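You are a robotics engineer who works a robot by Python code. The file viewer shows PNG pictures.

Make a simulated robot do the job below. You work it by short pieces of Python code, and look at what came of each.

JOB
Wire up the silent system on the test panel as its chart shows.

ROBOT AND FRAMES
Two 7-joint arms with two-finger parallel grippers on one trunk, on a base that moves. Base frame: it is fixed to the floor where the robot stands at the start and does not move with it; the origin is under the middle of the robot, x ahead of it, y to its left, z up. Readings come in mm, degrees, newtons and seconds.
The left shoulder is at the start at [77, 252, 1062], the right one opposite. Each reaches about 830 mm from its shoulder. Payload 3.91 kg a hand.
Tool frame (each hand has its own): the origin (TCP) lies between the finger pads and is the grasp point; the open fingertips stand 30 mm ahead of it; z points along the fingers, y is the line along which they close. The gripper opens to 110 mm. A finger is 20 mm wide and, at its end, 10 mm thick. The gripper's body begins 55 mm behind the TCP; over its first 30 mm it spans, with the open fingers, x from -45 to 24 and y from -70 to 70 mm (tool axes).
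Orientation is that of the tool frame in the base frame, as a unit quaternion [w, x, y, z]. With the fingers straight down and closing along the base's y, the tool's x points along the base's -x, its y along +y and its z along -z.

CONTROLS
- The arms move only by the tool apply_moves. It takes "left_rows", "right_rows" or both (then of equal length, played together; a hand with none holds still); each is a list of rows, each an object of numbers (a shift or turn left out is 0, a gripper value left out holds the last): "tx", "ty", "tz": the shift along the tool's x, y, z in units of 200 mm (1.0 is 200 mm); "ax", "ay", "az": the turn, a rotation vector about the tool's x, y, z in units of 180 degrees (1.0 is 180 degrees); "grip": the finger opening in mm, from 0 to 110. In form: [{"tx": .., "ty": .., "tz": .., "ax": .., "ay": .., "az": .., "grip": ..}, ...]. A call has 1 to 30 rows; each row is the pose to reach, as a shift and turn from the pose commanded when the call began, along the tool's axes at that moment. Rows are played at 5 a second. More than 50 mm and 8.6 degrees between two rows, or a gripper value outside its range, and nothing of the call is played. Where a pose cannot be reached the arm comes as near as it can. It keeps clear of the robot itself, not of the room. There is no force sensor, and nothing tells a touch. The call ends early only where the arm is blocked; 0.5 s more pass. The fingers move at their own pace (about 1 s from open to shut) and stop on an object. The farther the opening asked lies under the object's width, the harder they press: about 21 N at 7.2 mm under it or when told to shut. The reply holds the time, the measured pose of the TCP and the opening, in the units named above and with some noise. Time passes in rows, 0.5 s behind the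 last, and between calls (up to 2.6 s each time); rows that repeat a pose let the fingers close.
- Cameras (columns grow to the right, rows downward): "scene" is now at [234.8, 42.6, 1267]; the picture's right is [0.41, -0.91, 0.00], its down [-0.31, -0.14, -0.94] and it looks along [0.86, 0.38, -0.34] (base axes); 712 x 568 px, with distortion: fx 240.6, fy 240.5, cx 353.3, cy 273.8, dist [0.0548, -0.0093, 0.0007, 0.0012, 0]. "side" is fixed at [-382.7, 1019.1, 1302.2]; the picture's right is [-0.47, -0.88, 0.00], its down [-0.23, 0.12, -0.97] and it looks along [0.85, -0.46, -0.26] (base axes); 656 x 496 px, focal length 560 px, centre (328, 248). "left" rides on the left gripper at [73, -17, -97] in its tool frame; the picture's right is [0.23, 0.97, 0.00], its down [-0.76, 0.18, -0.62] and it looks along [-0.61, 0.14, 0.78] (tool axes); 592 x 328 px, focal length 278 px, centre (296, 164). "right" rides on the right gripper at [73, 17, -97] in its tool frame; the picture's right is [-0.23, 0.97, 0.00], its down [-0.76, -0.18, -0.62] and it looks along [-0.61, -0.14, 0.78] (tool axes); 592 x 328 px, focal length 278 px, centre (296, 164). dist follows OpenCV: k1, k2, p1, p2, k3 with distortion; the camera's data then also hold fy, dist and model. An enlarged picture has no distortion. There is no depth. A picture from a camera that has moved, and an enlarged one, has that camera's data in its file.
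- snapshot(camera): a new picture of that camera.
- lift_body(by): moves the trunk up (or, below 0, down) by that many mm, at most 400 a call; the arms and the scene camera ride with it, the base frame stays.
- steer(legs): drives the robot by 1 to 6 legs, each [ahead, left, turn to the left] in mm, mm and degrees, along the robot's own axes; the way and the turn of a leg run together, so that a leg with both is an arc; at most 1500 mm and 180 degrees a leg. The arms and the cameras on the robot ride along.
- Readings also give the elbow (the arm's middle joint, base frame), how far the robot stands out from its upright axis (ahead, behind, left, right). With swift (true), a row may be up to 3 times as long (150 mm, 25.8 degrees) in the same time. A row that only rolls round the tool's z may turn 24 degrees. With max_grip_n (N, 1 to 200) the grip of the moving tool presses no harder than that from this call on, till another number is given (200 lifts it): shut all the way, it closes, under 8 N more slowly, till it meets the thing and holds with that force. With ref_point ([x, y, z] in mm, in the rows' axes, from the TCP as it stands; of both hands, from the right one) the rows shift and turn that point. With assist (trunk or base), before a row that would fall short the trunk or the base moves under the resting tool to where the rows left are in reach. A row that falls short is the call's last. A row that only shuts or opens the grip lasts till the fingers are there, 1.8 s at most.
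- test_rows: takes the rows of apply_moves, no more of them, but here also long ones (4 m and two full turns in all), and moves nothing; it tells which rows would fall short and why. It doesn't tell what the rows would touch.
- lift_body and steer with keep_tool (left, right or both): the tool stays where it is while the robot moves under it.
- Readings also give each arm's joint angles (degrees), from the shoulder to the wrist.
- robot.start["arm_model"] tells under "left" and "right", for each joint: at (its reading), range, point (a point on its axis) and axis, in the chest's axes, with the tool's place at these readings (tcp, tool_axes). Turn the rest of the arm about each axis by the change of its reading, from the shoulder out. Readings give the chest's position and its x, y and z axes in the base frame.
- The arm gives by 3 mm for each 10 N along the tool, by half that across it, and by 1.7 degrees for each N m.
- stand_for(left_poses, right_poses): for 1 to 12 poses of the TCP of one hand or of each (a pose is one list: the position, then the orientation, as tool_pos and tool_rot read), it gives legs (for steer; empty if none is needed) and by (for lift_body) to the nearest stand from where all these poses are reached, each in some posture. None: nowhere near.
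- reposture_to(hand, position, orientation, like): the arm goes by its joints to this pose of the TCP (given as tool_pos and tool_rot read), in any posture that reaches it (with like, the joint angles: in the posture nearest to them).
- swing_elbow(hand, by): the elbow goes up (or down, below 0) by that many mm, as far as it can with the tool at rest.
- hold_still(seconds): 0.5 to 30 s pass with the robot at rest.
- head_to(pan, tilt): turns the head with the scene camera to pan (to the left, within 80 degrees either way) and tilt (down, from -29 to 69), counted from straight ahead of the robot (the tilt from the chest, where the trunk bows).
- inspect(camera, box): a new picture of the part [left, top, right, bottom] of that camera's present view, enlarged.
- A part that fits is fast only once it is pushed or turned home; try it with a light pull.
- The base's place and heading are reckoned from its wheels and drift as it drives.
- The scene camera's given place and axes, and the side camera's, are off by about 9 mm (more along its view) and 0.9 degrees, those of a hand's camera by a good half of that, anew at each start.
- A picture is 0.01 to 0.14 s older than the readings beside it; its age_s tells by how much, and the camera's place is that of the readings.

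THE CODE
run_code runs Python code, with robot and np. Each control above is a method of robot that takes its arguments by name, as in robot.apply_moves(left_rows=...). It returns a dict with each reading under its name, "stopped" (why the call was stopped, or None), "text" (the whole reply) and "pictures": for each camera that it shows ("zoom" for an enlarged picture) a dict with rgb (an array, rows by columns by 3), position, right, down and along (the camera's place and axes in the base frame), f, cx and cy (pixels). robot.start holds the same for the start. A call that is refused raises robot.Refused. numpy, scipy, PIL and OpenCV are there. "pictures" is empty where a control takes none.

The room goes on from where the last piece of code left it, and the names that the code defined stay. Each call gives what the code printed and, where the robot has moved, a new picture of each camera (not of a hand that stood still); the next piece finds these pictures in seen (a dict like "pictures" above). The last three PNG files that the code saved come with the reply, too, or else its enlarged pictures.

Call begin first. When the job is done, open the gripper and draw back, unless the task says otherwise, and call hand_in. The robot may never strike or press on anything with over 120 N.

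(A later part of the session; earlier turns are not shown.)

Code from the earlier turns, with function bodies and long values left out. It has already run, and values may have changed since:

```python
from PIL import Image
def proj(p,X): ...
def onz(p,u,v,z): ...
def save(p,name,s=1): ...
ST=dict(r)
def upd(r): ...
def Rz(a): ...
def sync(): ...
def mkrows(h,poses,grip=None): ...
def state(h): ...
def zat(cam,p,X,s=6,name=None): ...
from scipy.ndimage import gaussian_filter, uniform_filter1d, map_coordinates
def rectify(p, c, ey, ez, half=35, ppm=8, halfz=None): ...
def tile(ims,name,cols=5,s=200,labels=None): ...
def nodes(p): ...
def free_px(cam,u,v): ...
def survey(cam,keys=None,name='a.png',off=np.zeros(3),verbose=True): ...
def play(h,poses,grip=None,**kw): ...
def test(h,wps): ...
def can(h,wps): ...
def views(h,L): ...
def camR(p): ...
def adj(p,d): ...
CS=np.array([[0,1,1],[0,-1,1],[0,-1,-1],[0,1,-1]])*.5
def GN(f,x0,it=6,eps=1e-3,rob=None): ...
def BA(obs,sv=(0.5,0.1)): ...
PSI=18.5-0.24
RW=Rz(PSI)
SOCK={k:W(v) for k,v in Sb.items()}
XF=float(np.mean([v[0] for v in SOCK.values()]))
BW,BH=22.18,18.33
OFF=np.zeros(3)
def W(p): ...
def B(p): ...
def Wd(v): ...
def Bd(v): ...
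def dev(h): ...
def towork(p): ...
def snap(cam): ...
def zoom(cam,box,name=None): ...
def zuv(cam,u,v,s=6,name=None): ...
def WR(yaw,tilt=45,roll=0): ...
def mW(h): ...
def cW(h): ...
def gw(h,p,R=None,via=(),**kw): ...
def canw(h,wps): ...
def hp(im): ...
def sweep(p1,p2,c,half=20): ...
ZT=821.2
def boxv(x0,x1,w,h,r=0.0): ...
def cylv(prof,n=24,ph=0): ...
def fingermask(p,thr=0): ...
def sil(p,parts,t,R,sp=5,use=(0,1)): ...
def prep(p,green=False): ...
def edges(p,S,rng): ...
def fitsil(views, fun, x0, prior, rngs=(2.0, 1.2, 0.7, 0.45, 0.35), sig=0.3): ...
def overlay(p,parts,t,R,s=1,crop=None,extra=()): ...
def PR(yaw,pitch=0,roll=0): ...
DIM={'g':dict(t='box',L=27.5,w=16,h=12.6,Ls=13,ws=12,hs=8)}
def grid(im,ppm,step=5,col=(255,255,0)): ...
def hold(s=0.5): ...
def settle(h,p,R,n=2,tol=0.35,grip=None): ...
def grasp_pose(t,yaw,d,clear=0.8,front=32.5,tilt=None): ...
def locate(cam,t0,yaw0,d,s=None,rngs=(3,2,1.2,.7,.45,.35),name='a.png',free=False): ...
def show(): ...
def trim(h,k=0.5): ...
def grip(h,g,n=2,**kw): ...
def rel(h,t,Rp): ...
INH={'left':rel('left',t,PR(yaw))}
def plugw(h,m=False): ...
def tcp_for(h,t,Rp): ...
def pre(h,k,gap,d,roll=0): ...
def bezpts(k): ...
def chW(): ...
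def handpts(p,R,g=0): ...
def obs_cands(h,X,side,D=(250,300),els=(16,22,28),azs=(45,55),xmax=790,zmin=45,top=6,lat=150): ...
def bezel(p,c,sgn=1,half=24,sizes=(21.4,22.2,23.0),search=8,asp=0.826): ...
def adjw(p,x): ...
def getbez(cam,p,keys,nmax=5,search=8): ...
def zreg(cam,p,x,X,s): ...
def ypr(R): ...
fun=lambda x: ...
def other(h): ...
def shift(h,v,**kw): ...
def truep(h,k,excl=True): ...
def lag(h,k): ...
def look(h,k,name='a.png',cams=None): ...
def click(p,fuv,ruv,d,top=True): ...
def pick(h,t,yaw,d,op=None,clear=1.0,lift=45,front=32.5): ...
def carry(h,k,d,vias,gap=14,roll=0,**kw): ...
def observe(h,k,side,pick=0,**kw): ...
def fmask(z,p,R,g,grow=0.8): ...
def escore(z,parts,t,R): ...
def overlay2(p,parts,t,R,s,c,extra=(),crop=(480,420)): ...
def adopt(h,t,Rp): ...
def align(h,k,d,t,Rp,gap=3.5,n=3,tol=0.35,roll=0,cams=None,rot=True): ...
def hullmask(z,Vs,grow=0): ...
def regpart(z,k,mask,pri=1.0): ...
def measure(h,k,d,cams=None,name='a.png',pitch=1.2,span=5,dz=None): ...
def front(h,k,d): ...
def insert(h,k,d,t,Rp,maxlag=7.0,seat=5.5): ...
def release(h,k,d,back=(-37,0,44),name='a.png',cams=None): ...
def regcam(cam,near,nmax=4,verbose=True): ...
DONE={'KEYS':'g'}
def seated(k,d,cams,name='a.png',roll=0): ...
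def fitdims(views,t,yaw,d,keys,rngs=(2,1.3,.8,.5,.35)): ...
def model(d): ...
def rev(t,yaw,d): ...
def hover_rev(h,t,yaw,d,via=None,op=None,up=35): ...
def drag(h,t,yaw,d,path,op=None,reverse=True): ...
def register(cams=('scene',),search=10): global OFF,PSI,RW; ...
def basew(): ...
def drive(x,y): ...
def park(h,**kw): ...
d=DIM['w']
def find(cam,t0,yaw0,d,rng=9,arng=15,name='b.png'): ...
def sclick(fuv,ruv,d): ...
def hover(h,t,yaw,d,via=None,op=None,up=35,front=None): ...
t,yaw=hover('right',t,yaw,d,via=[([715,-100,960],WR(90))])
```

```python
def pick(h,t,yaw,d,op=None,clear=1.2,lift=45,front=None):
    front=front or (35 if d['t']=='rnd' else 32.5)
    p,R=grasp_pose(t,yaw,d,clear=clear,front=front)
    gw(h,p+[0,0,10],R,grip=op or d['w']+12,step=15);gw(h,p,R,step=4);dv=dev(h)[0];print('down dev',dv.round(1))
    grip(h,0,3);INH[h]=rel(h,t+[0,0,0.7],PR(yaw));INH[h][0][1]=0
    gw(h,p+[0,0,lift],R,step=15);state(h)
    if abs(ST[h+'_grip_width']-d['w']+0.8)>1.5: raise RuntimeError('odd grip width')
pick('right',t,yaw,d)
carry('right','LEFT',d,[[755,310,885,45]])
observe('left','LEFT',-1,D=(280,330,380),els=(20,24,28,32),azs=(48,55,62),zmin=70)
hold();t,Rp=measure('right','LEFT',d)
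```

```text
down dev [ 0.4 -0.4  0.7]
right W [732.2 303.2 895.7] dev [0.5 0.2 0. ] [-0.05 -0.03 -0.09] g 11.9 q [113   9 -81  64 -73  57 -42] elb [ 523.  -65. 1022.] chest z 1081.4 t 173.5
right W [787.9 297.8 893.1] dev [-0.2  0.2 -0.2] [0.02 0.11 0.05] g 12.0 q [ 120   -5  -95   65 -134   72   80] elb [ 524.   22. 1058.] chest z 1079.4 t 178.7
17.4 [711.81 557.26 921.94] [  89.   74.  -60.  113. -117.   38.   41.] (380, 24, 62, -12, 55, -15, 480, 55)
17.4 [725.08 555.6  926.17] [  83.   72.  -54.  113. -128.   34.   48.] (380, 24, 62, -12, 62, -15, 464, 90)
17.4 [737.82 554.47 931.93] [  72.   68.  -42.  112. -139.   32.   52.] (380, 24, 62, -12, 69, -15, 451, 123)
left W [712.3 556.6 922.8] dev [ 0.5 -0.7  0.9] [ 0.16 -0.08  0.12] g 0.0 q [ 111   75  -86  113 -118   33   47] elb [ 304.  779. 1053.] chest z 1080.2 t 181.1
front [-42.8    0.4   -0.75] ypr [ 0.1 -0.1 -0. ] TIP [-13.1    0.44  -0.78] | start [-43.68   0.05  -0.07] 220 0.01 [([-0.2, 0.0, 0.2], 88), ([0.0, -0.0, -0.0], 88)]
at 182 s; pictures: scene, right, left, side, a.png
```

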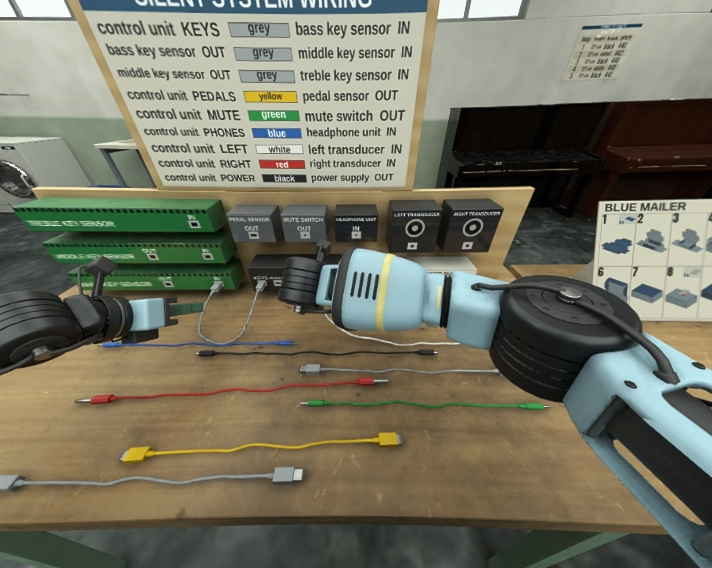

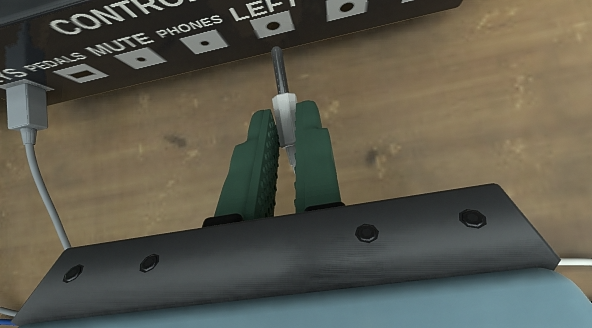

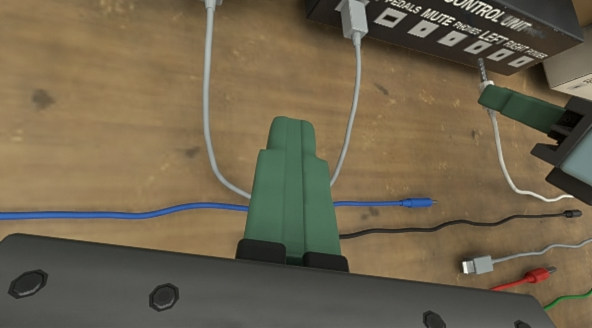

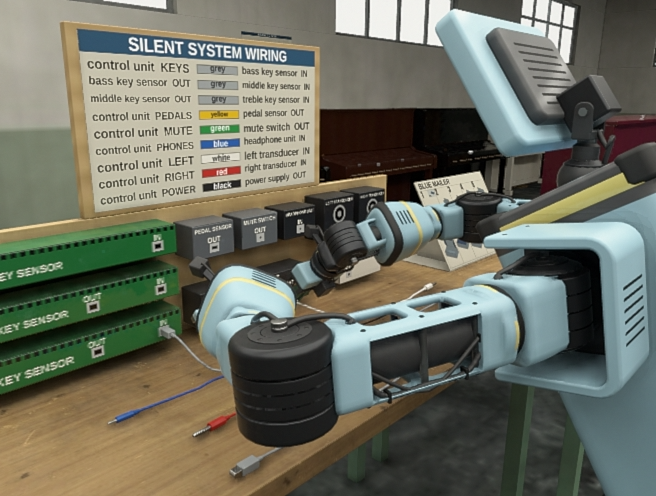

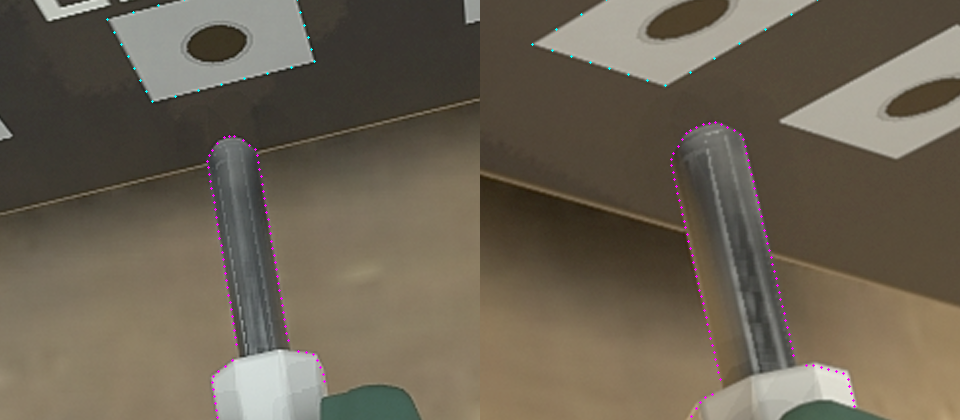

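```python
t,Rp=align('right','LEFT',d,t,Rp)
import shutil;shutil.copy('a.png','b.png')
tip=t+Rp[:,0]*d['Ls']-SOCK['LEFT']
if np.abs(tip[1:]).max()<0.7: print(insert('right','LEFT',d,t,Rp))
```

```text
front [-32.97   0.05   0.18] ypr [0.2 0.1 0. ] TIP [-3.27  0.17  0.22] | start [-33.12   0.08   0.25] 241 0.08 [([-0.2, -0.1, 0.4], 77), ([-0.0, 0.0, 0.0], 76)]
enter: front [-27.4  -0.2  -0.1] depth 2.3 lag [ 0.1 -0.1  0. ]
  front [-23.6  -0.3  -0.1] lag [-0.1 -0.2  0. ] dev [0.9 0.3 0.2] g 12.0
  front [-20.1  -0.1  -0. ] lag [-0.6 -0.1  0.1] dev [ 0.4 -0.   0.9] g 12.0
  front [-17.6  -0.1   0.1] lag [-2.1  0.1  0.3] dev [-1.4  0.5  1. ] g 12.0
  front [-13.3  -0.1   0. ] lag [-1.8 -0.1  0.2] dev [-1.8  1.5  1.1] g 12.0
  front [-10.8  -0.1   0.2] lag [-3.2  0.   0.5] dev [-3.2  0.2  0.4] g 12.0
  front [-7.5  0.2  0.1] lag [-3.9  0.3  0.4] dev [-2.9  0.7  1.4] g 11.9
  front [-4.3  0.2  0.2] lag [-3.7  0.2  0.6] dev [-3.4  1.   0.9] g 11.9
  front [-1.9  0.2  0.2] lag [-4.2  0.2  0.6] dev [-3.2 -0.1  0.5] g 11.9
  front [0.4 0.2 0.2] lag [-4.3  0.2  0.6] dev [-3.8  0.6  1.5] g 11.9
  front [0.4 0.2 0.2] lag [-5.8  0.3  0.7] dev [-5.3  0.6  1.5] g 11.9
True
at 193 s; pictures: scene, right, side, b.png, a.png
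```

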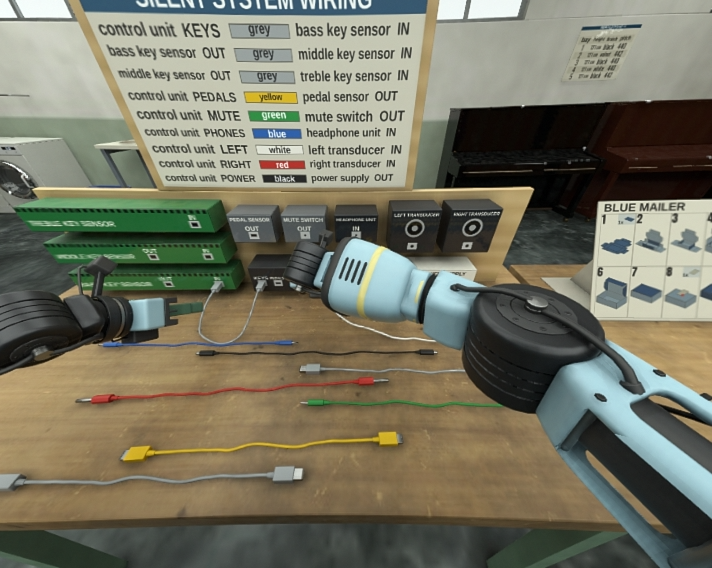

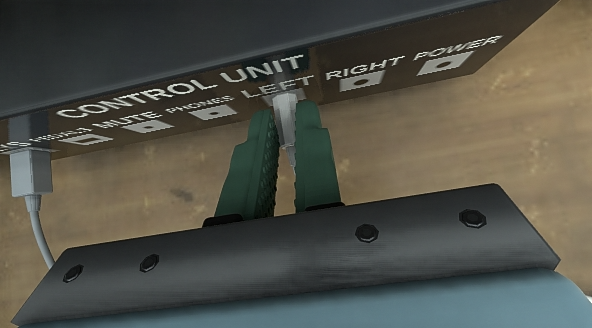

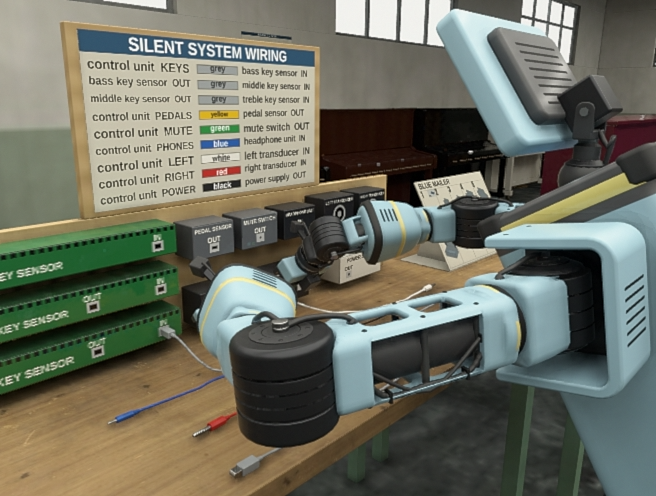

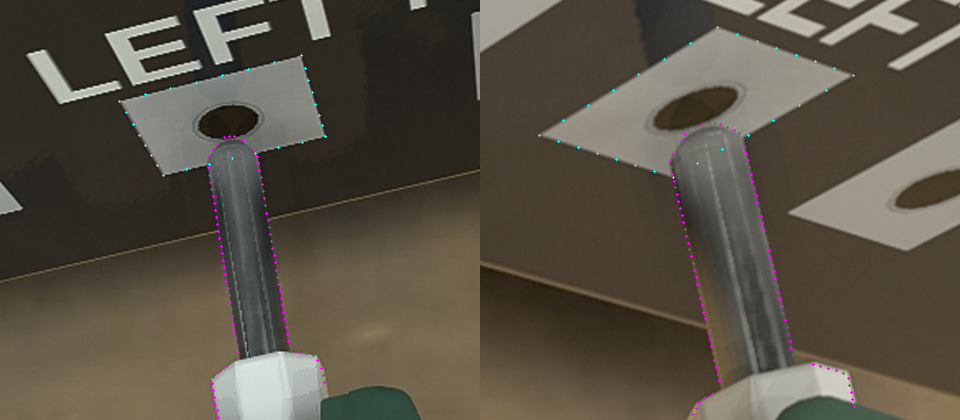

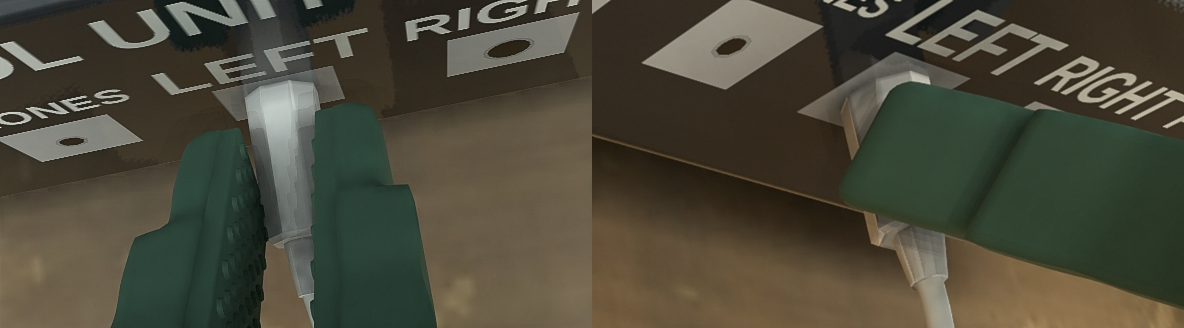

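```python
release('right','LEFT',d);DONE['LEFT']='w'
seated('LEFT',d,['right','left']);
park('left');park('right')
```

```text
pull: moved 0.00 with lag 1.1
LEFT seated: front [-0.04 -0.1   0.05] [ 0.1  0.  -1.2] 247 0.09
at 202 s; pictures: scene, right, left, side, a.png
```

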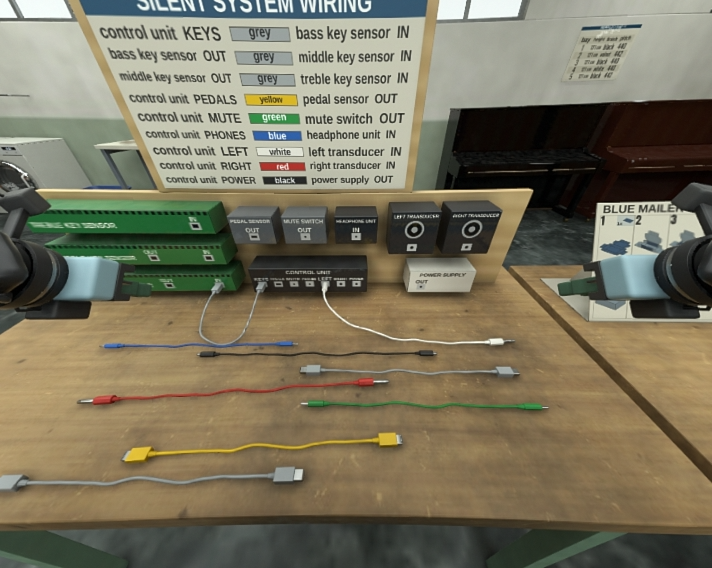

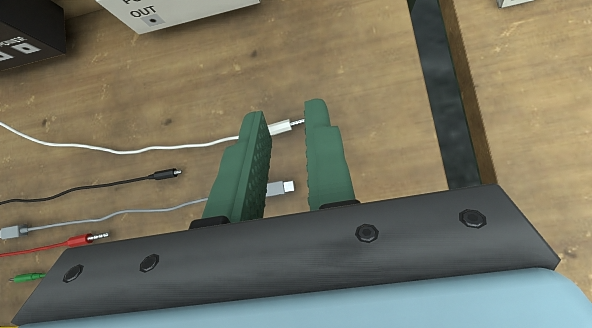

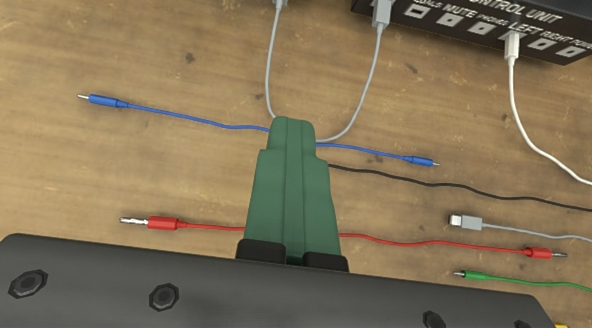

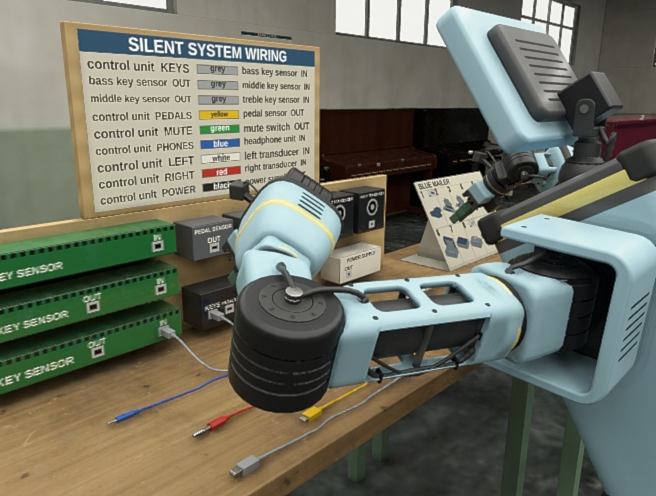

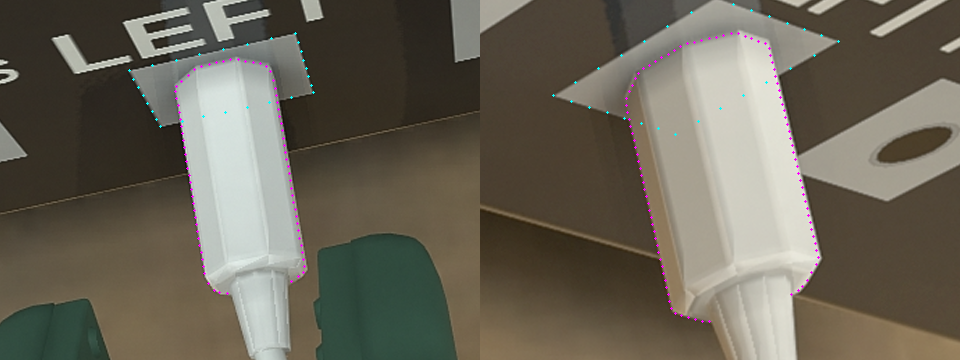

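```python
d=DIM['k'];t,yaw=find('scene',[679.8,51],-90,d,name=None)
t,yaw=hover_rev('right',t,yaw,d,via=[([660,-40,980],WR(50))],op=30)
drag('right',t,yaw,d,[[-3,-120],[-10,-225]],op=21)
park('right')
```

```text
found [679.4  52.8 826.7 -90.1] 67 0.01
right W [680.3  51.9 886.8] dev [ 0.4 -0.3  0.8] [-0.1  -0.1   0.15] g 29.8 q [107  48 -78  91 -64  63 -56] elb [ 436. -270. 1020.] chest z 1083.2 t 206.3
plug [679.6  51.8 826.7 -89.6   0.   -0. ] (121, 0.0672448682124137)
held 10.0
right W [ 667.9 -174.1  911.5] dev [-1.7 -0.7 -0.2] [-0.32 -0.22 -0.32] g 21.0 q [105  64 -70  75 -54  85 -82] elb [ 362. -325. 1039.] chest z 1087.2 t 216.7
at 220 s; pictures: scene, side, a.png
```

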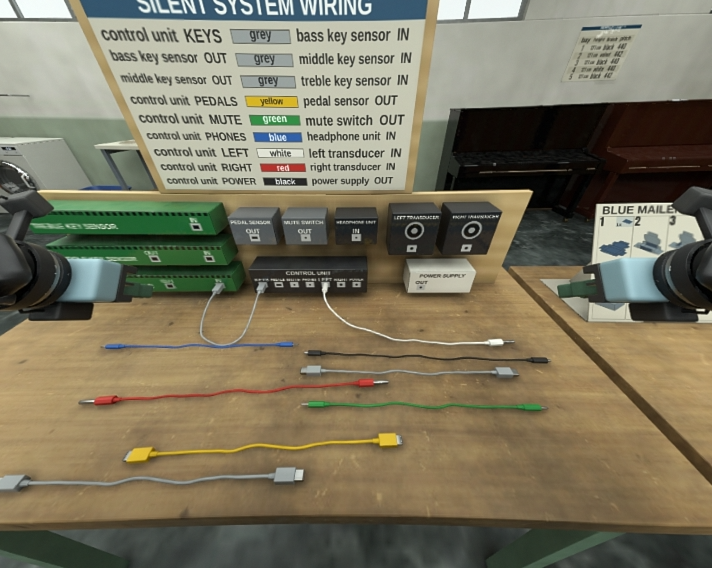

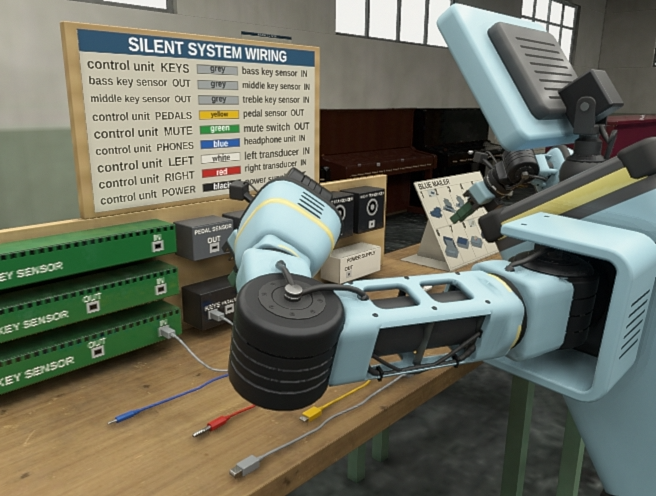

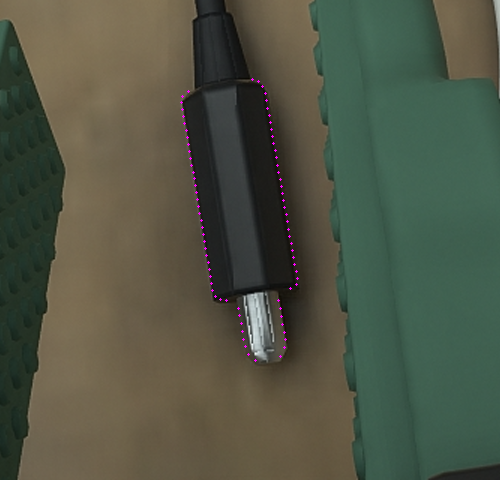

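```python
t,yaw=sclick((308,353),(320,353),d);t,yaw=find('scene',t,90,d,name=None)
t,yaw=hover('right',t,yaw,d,via=[([660,100,980],WR(50))])
shutil.copy('a.png','b.png')
pick('right',t,yaw,d,op=22)
carry('right','POWER',d,[[730,260,890,50]])
observe('left','POWER',-1,D=(280,330,380),els=(24,28,32),azs=(48,55,62),zmin=70)
hold();t,Rp=measure('right','POWER',d)
```

```text
found [681.3 319.4 826.7  88.7] 68 0.02
right W [680.6 284.  885.4] dev [ 0.1 -0.2  0.1] [-0.11  0.03 -0.07] g 32.9 q [103  16 -73  82 -87  59 -31] elb [ 508. -108.  986.] chest z 1087.7 t 224.4
plug [680.9 319.4 826.7  88.   -0.    0. ] (121, 0.06331756336816179)
down dev [-0.4 -1.  -0.4]
right W [680.4 284.6 895.7] dev [0.7 0.2 0. ] [ 0.27  0.04 -0.03] g 10.2 q [104  16 -73  83 -87  59 -30] elb [ 509. -107.  986.] chest z 1087.7 t 228.1
right W [808.7 214.2 893.6] dev [ 0.   0.4 -0.5] [-0.02 -0.14  0.05] g 10.2 q [ 107    7  -77   74 -148   77   68] elb [ 519.  -55. 1001.] chest z 1087.2 t 233.1
17.4 [711.81 473.19 921.92] [  87.   62.  -57.  118. -133.   49.   55.] (380, 24, 62, -12, 55, -15, 480, 55)
17.4 [716.18 466.52 926.14] [  82.   63.  -53.  115. -128.   37.   43.] (380, 24, 62, -22, 62, -15, 433, 47)
16.8 [752.55 442.47 919.44] [  85.   54.  -55.  111. -142.   47.   38.] (330, 28, 62, -22, 62, 0, 486, 41)
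left W [713.3 473.2 921.8] dev [ 1.5  0.  -0.1] [-0.1  -0.03  0.38] g 0.0 q [ 106   66  -81  117 -135   42   65] elb [ 352.  752. 1039.] chest z 1088.6 t 234.6
front [-23.41   0.03  -0.68] ypr [-0.2 -0.5  0. ] TIP [-14.11   0.01  -0.76] | start [-23.43  -0.17  -0.7 ] 101 0.01 [([-0.1, -0.0, 0.2], 88), ([0.1, -0.1, -0.0], 88)]
at 235 s; pictures: scene, right, left, side, b.png, a.png
```

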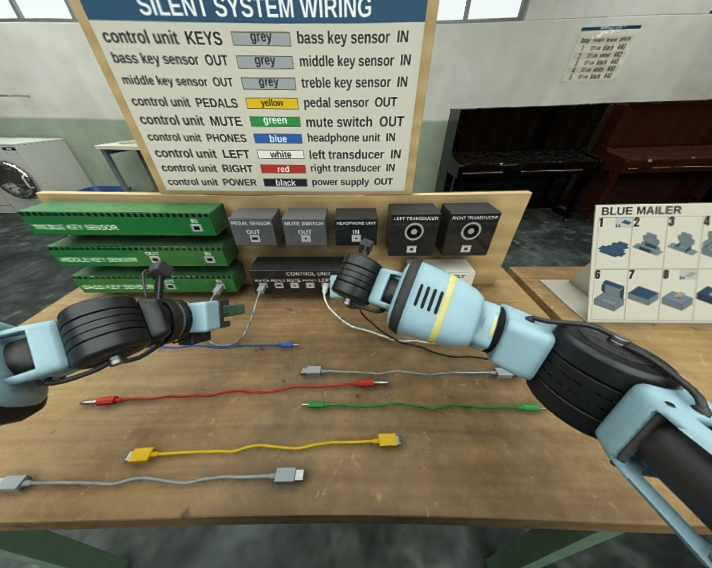

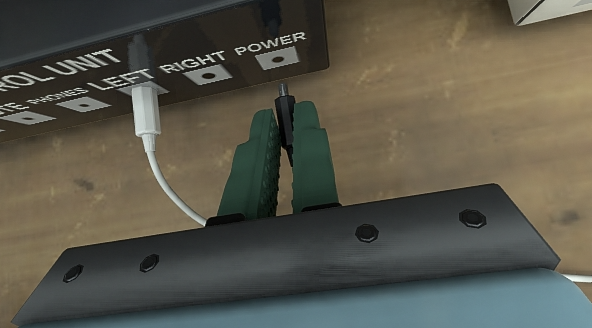

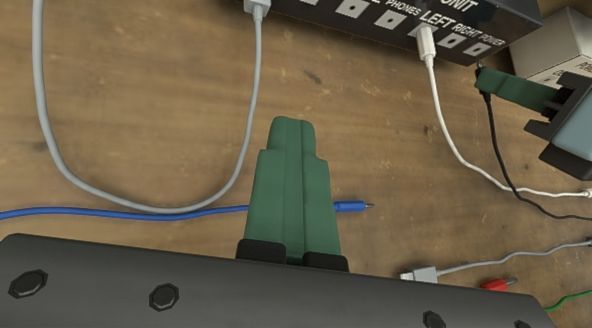

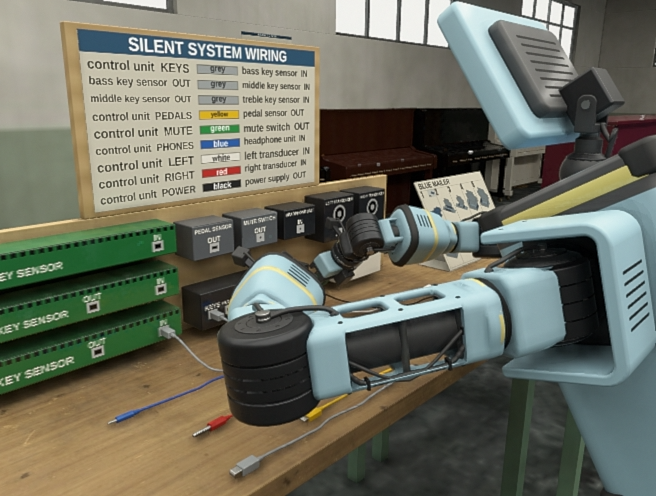

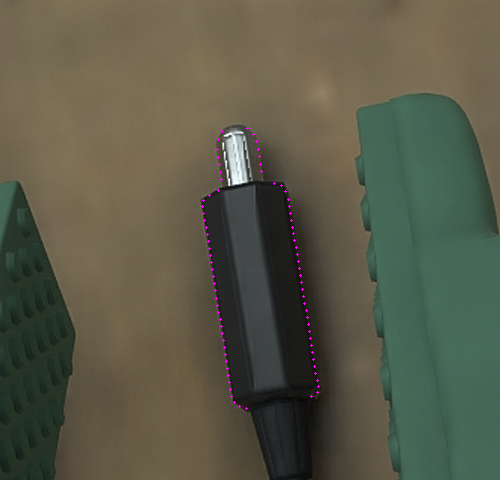

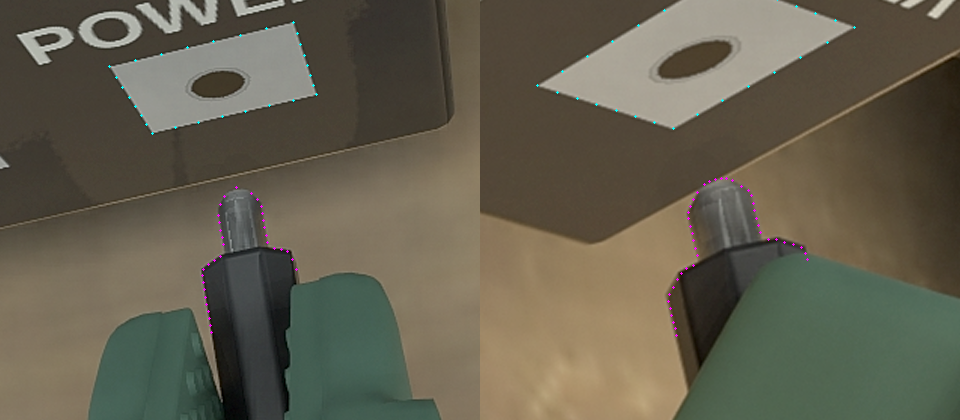

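```python
def finish(h,k,c,t,Rp,roll=0,**kw):
    d=DIM[c];t,Rp=align(h,k,d,t,Rp,roll=roll,n=4);shutil.copy('a.png','b.png')
    tip=t+Rp[:,0]*d['Ls']-SOCK[k]
    if np.abs(tip[1:]).max()>0.6: print('not aligned');return False
    if not insert(h,k,d,t,Rp): print('NOT HOME');return False
    release(h,k,d,name=None or 'a.png',**kw);DONE[k]=c
    seated(k,d,[h,other(h)],roll=ypr(Rp)[2] if d['t']=='rnd' else roll);return True
print(finish('right','POWER','k',t,Rp))
```

```text
front [-12.92   0.14   0.02] ypr [-0.2 -0.6  0. ] TIP [-3.62  0.1  -0.07] | start [-12.9    0.15  -0.01] 99 0.07 [([-0.1, -0.0, 0.2], 79), ([0.0, -0.0, -0.1], 78)]
enter: front [-7.7  0.   0.2] depth 1.6 lag [-0.5  0.   0.2]
  front [-6.   0.1  0.2] lag [-1.8  0.   0.3] dev [-2.2  0.9  0.3] g 10.2
  front [-4.8  0.1  0.2] lag [-3.5  0.1  0.5] dev [-3.5  0.8  1.1] g 10.2
  front [-0.7  0.1  0.3] lag [-2.4  0.2  0.5] dev [-3.   0.7  0.7] g 10.2
  front [0.1 0.1 0.3] lag [-3.1  0.2  0.5] dev [-3.5  0.5  0.1] g 10.2
  front [0.1 0.1 0.3] lag [-4.6  0.2  0.6] dev [-4.9  0.5  0.2] g 10.2
  front [0.1 0.2 0.2] lag [-5.9  0.3  0.6] dev [-6.4  0.6  0.3] g 10.2
pull: moved -0.01 with lag 1.0
POWER seated: front [0.23 0.13 0.12] [-0.1  0.   0.3] 226 0.01
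True
at 247 s; pictures: scene, right, side, b.png, a.png
```

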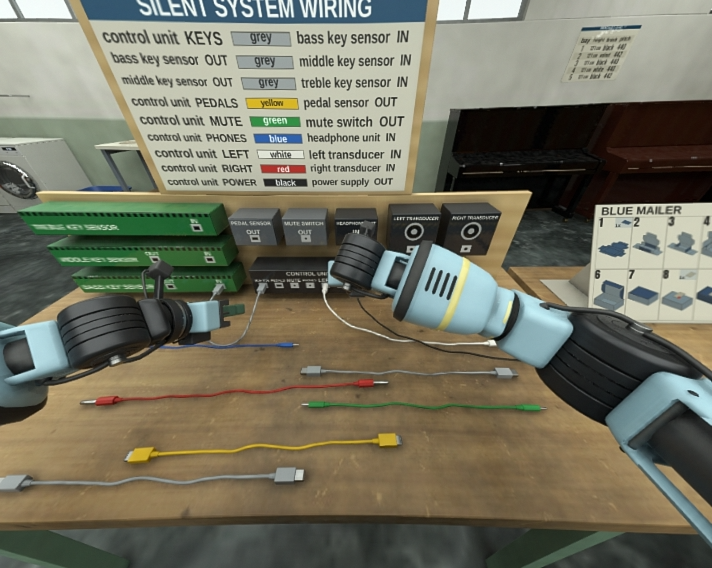

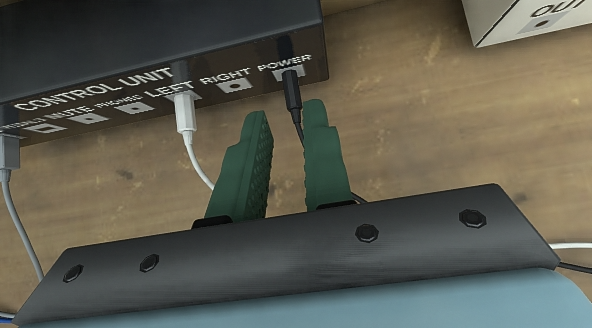

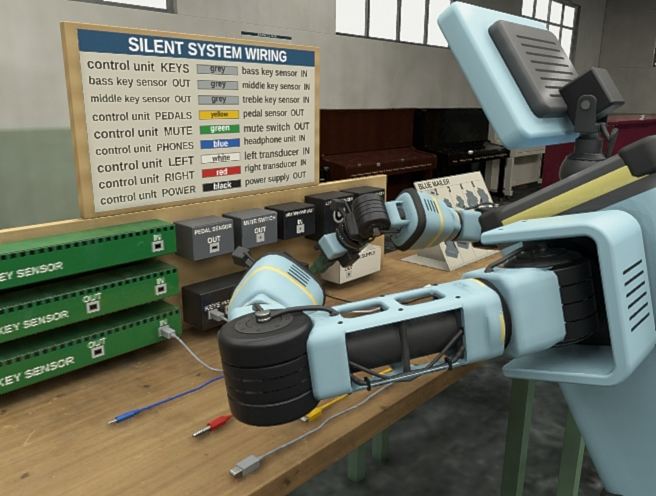

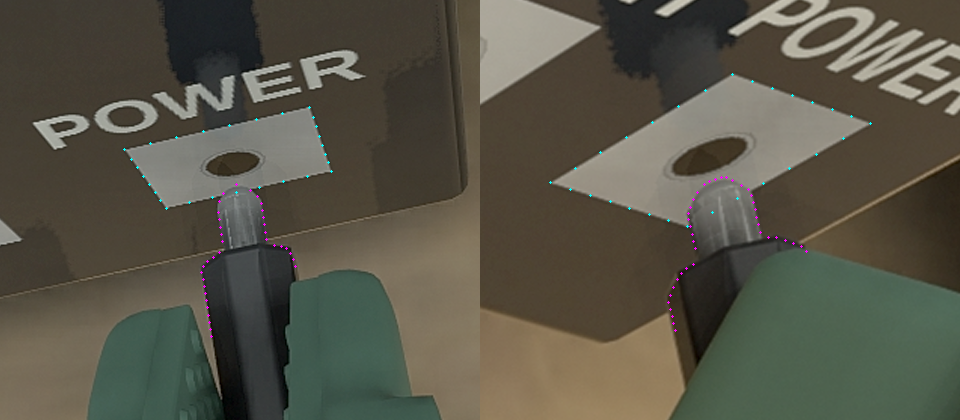

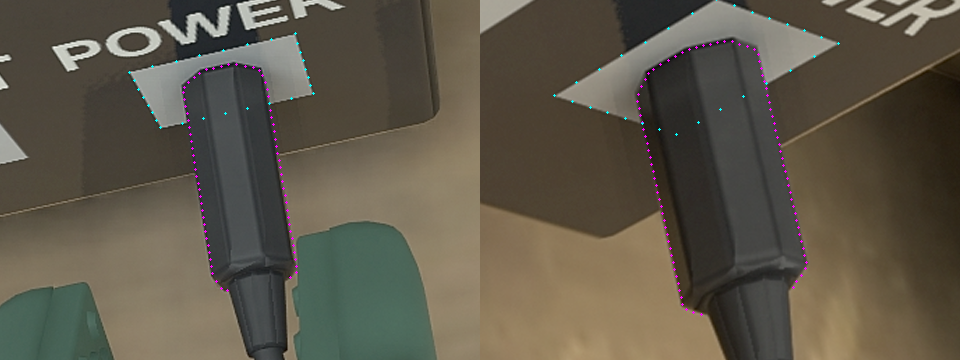

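```python
park('left');park('right')
d=DIM['r'];t,yaw=sclick((372,382),(359,383),d);t,yaw=find('scene',t,-87,d,name=None)
t,yaw=hover_rev('right',t,yaw,d,via=[([610,60,980],WR(50))],op=30)
drag('right',t,yaw,d,[[-5,-60,-3],[-7,-340,-3]],op=22)
park('right')
```

```text
found [613.3 183.6 827.7 -87. ] 117 0.03
right W [613.6 184.3 886.2] dev [0.1 0.5 0.5] [ 0.09 -0.05 -0.07] g 30.0 q [ 96  35 -67 105 -86  63 -33] elb [ 459. -210.  963.] chest z 1087.1 t 255.0
plug [615.6 182.4 827.7 -86.6   0.   -0. ] (158, 0.027874851840453452)
held 12.2
right W [ 609.  -156.7  911.9] dev [0.4 1.3 0.2] [-0.    0.14 -0.21] g 22.0 q [ 88  72 -52  92 -56  83 -74] elb [ 311. -350. 1020.] chest z 1085.2 t 267.6
at 271 s; pictures: scene, right, left, side, a.png
```

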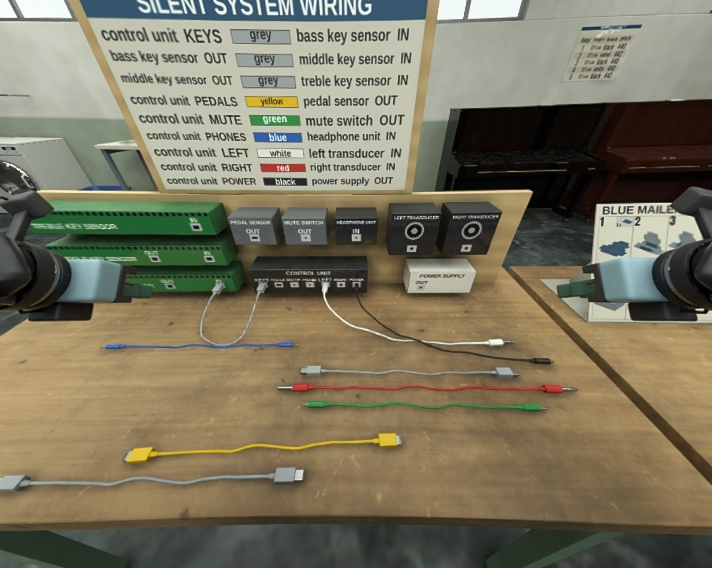

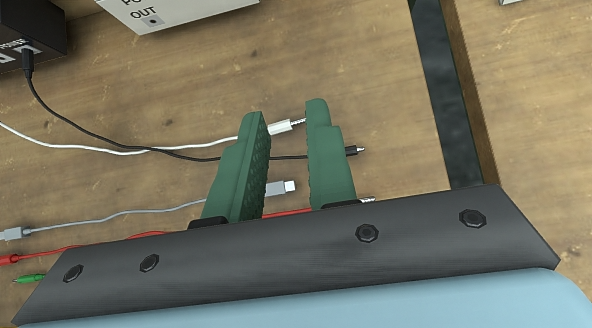

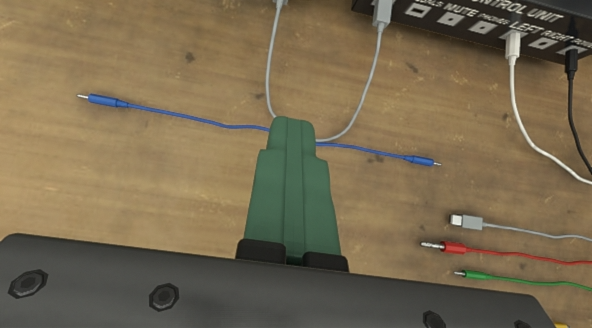

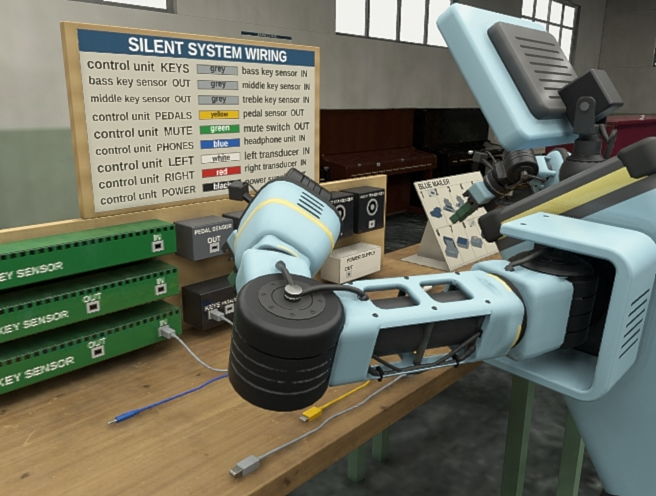

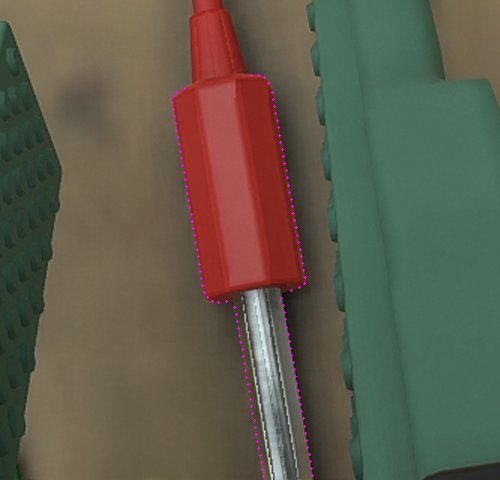

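```python
drive(110,420)
upd(robot.head_to(pan=50,tilt=50));sc=snap('scene')
```

```text
None []
(array([109.3, 418.4]), np.float64(0.09040379996357117))
at 276 s; pictures: scene, right, left, side
```

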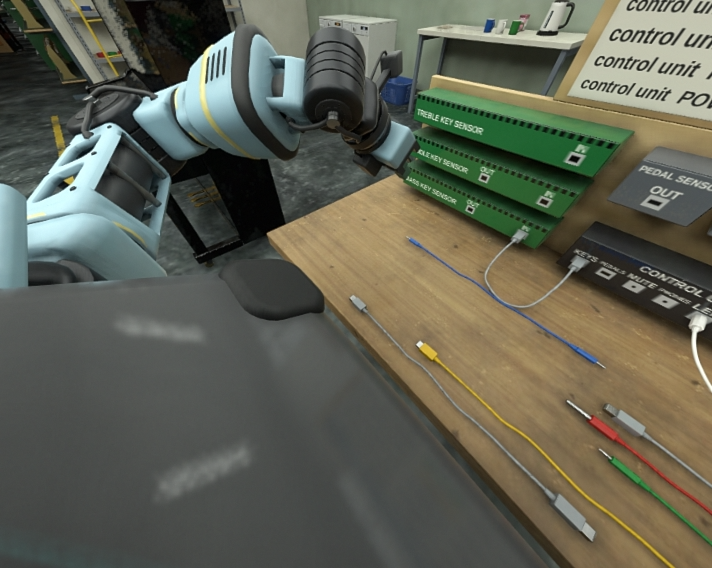

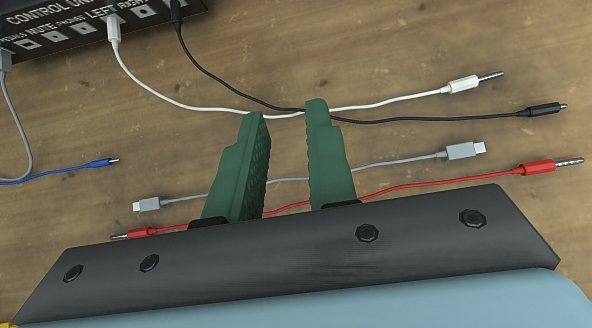

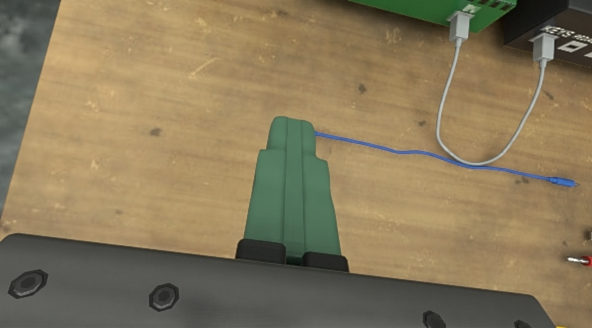

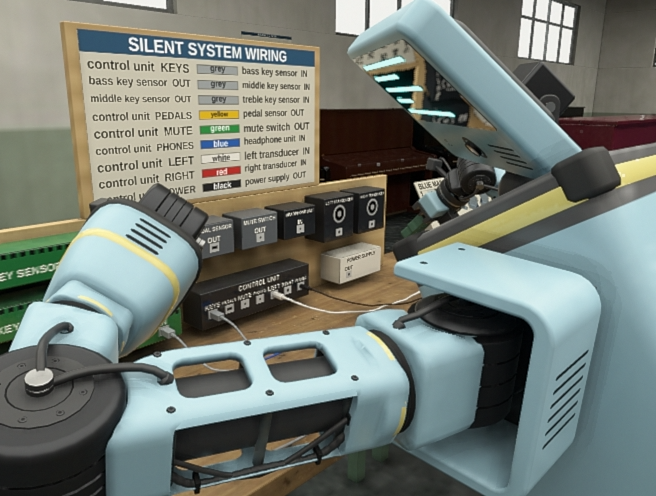

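```python
print('corner',onz(sc,268,233,ZT),'edge',onz(sc,394,175,ZT))
for uv in((200,263),(262,240),(285,225)):print(onz(sc,*uv,0))
upd(robot.head_to(pan=78,tilt=25));print(ST['stands out'])
```

```text
corner [ 442.12 1024.03  821.2 ] edge [ 923.02 1020.82  821.2 ]
[ 223.42 2073.5     0.  ]
[ 658.66 2020.99    0.  ]
[ 885.34 2069.45    0.  ]
[554.0, 308.0, 637.0, 635.0]
at 277 s; pictures: scene, side
```

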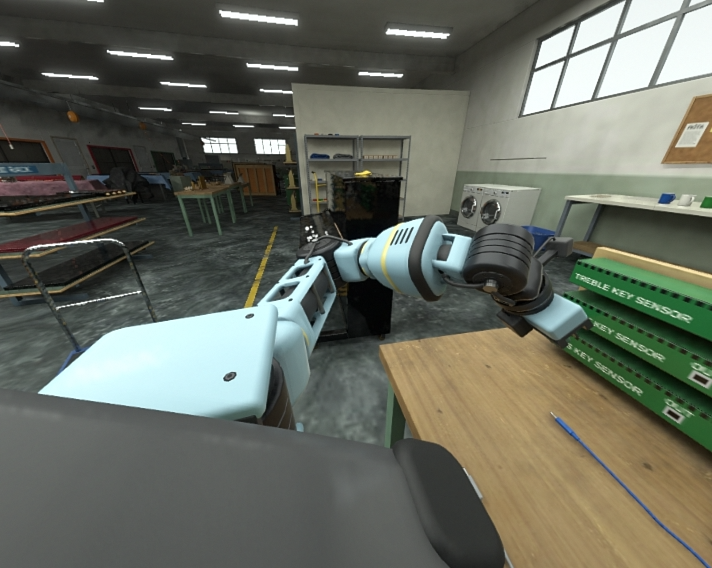

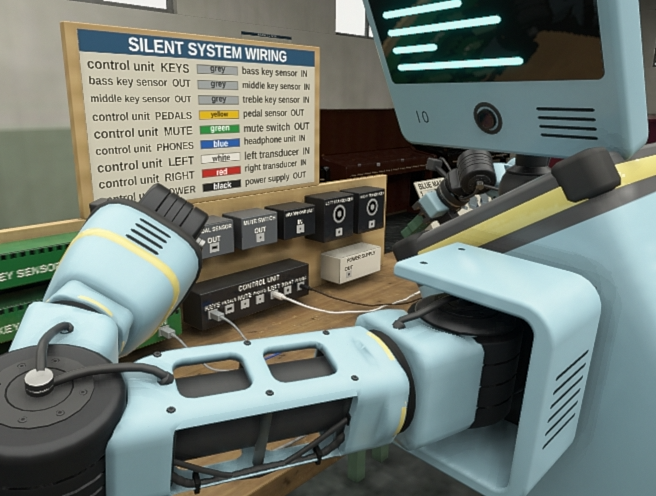

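```python
sc=snap('scene');print('trolley',onz(sc,75,358,150))
upd(robot.head_to(pan=0,tilt=35))
drive(112,615);register();print(basew())
d=DIM['g'];t,yaw=find('scene',[638,315],90,d,name=None)
t,yaw=hover('right',t,yaw,d,via=[([640,280,980],WR(50))],op=34)
```

```text
trolley [-1208.08  2092.15   150.  ]
None []
(array([110.11, 613.52]), np.float64(-0.20959620003642954))
register ['TIN', 'MOUT', 'MIN', 'BOUT', 'PED', 'MSW', 'HP', 'LT', 'RT', 'PEDALS', 'MUTE', 'PHONES'] [-0.81  0.23 -0.19  0.04] sd [0.05 0.03 0.01 0.02] rms 0.12
(array([110.05, 610.78]), np.float64(-0.01931227118852874))
found [638.3 314.7 827.5  90. ] 101 0.16
right W [638.7 283.2 884.4] dev [ 0.2  0.5 -0.4] [0.01 0.22 0.01] g 33.8 q [ 87  64 -52  88 -62  81 -72] elb [340.  72. 997.] chest z 1086.5 t 285.8
plug [638.8 314.  827.5  90.    0.    0. ] (149, 0.07551135669129988)
at 286 s; pictures: scene, right, left, side, a.png
```

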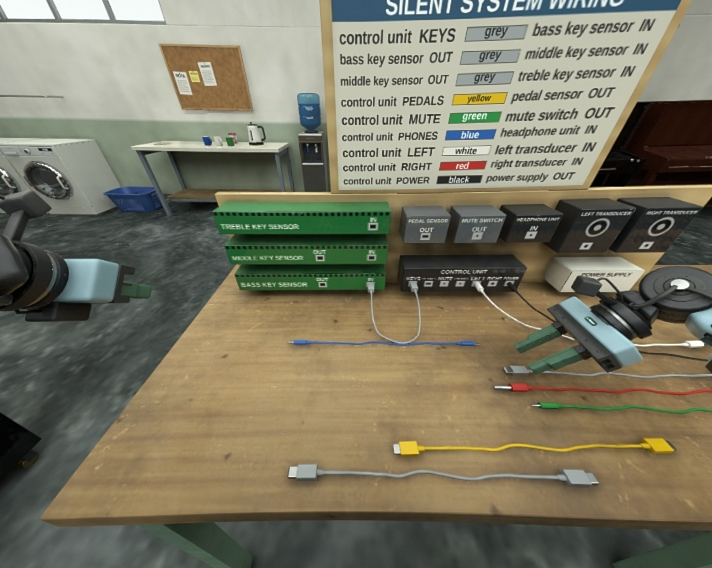

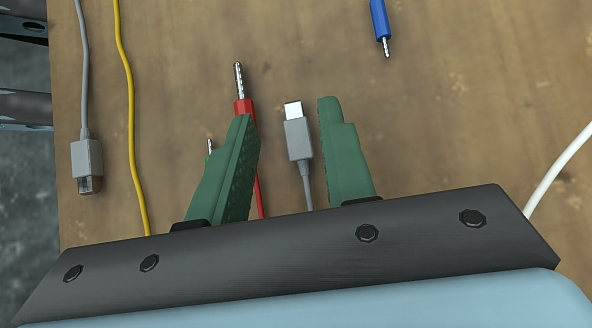

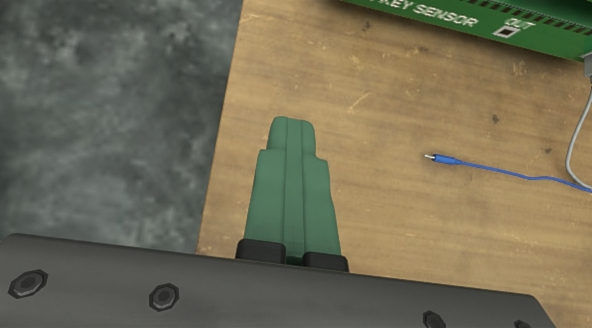

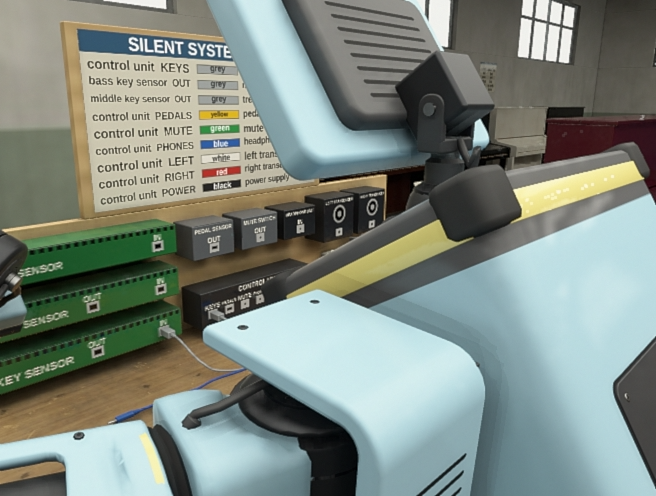

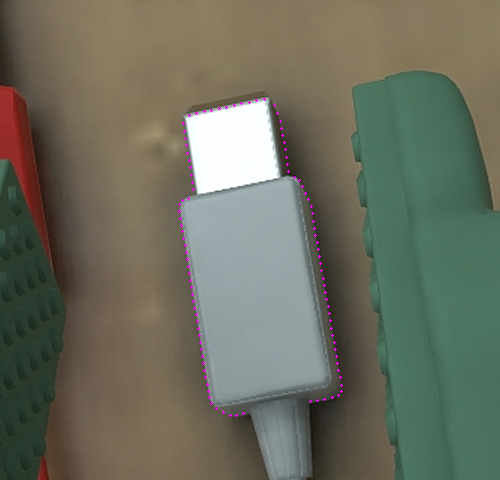

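```python
pick('right',t,yaw,d,op=26,lift=30)
carry('right','BOUT',d,[[640,560,858,90],[645,740,865,75],[730,735,880,35]])
observe('left','BOUT',-1,D=(280,330,380),els=(20,24,28),azs=(48,55,62),zmin=55)
hold();t,Rp=measure('right','BOUT',d)
```

```text
down dev [-0.5 -0.4  0.6]
right W [638.7 281.6 879.8] dev [-0.2  0.1 -0.9] [-0.03 -0.29 -0.06] g 15.5 q [ 86  64 -52  88 -62  80 -73] elb [337.  75. 994.] chest z 1086.5 t 289.4
right W [806.6 708.6 892.4] dev [-0.5 -0.2  0.3] [ 0.02 -0.07  0.09] g 15.5 q [ 111   -9  -82   55 -145   73   69] elb [ 509.  447. 1024.] chest z 1086.8 t 299.0
17.4 [711.81 968.82 919.96] [  88.   73.  -59.  111. -116.   37.   39.] (380, 24, 62, -12, 55, -15, 480, 55)
17.4 [725.08 967.15 924.18] [  81.   71.  -53.  110. -127.   32.   45.] (380, 24, 62, -12, 62, -15, 464, 90)
17.4 [737.82 966.03 929.94] [  69.   67.  -40.  110. -137.   31.   48.] (380, 24, 62, -12, 69, -15, 451, 123)
left W [712.  967.9 920. ] dev [ 0.2 -0.9  0. ] [ 0.14 -0.22  0.07] g 0.0 q [ 106   75  -82  111 -117   32   44] elb [ 298. 1182. 1049.] chest z 1086.8 t 300.5
front [-26.95  -0.17  -0.15] ypr [ 0.4 -1.3  0. ] TIP [-13.95  -0.09  -0.45] | start [-28.25  -0.66   0.58] 121 0.14 [([0.0, -0.0, -0.0], 88), ([-0.0, 0.0, -0.0], 88)]
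at 301 s; pictures: scene, right, left, side, a.png
```

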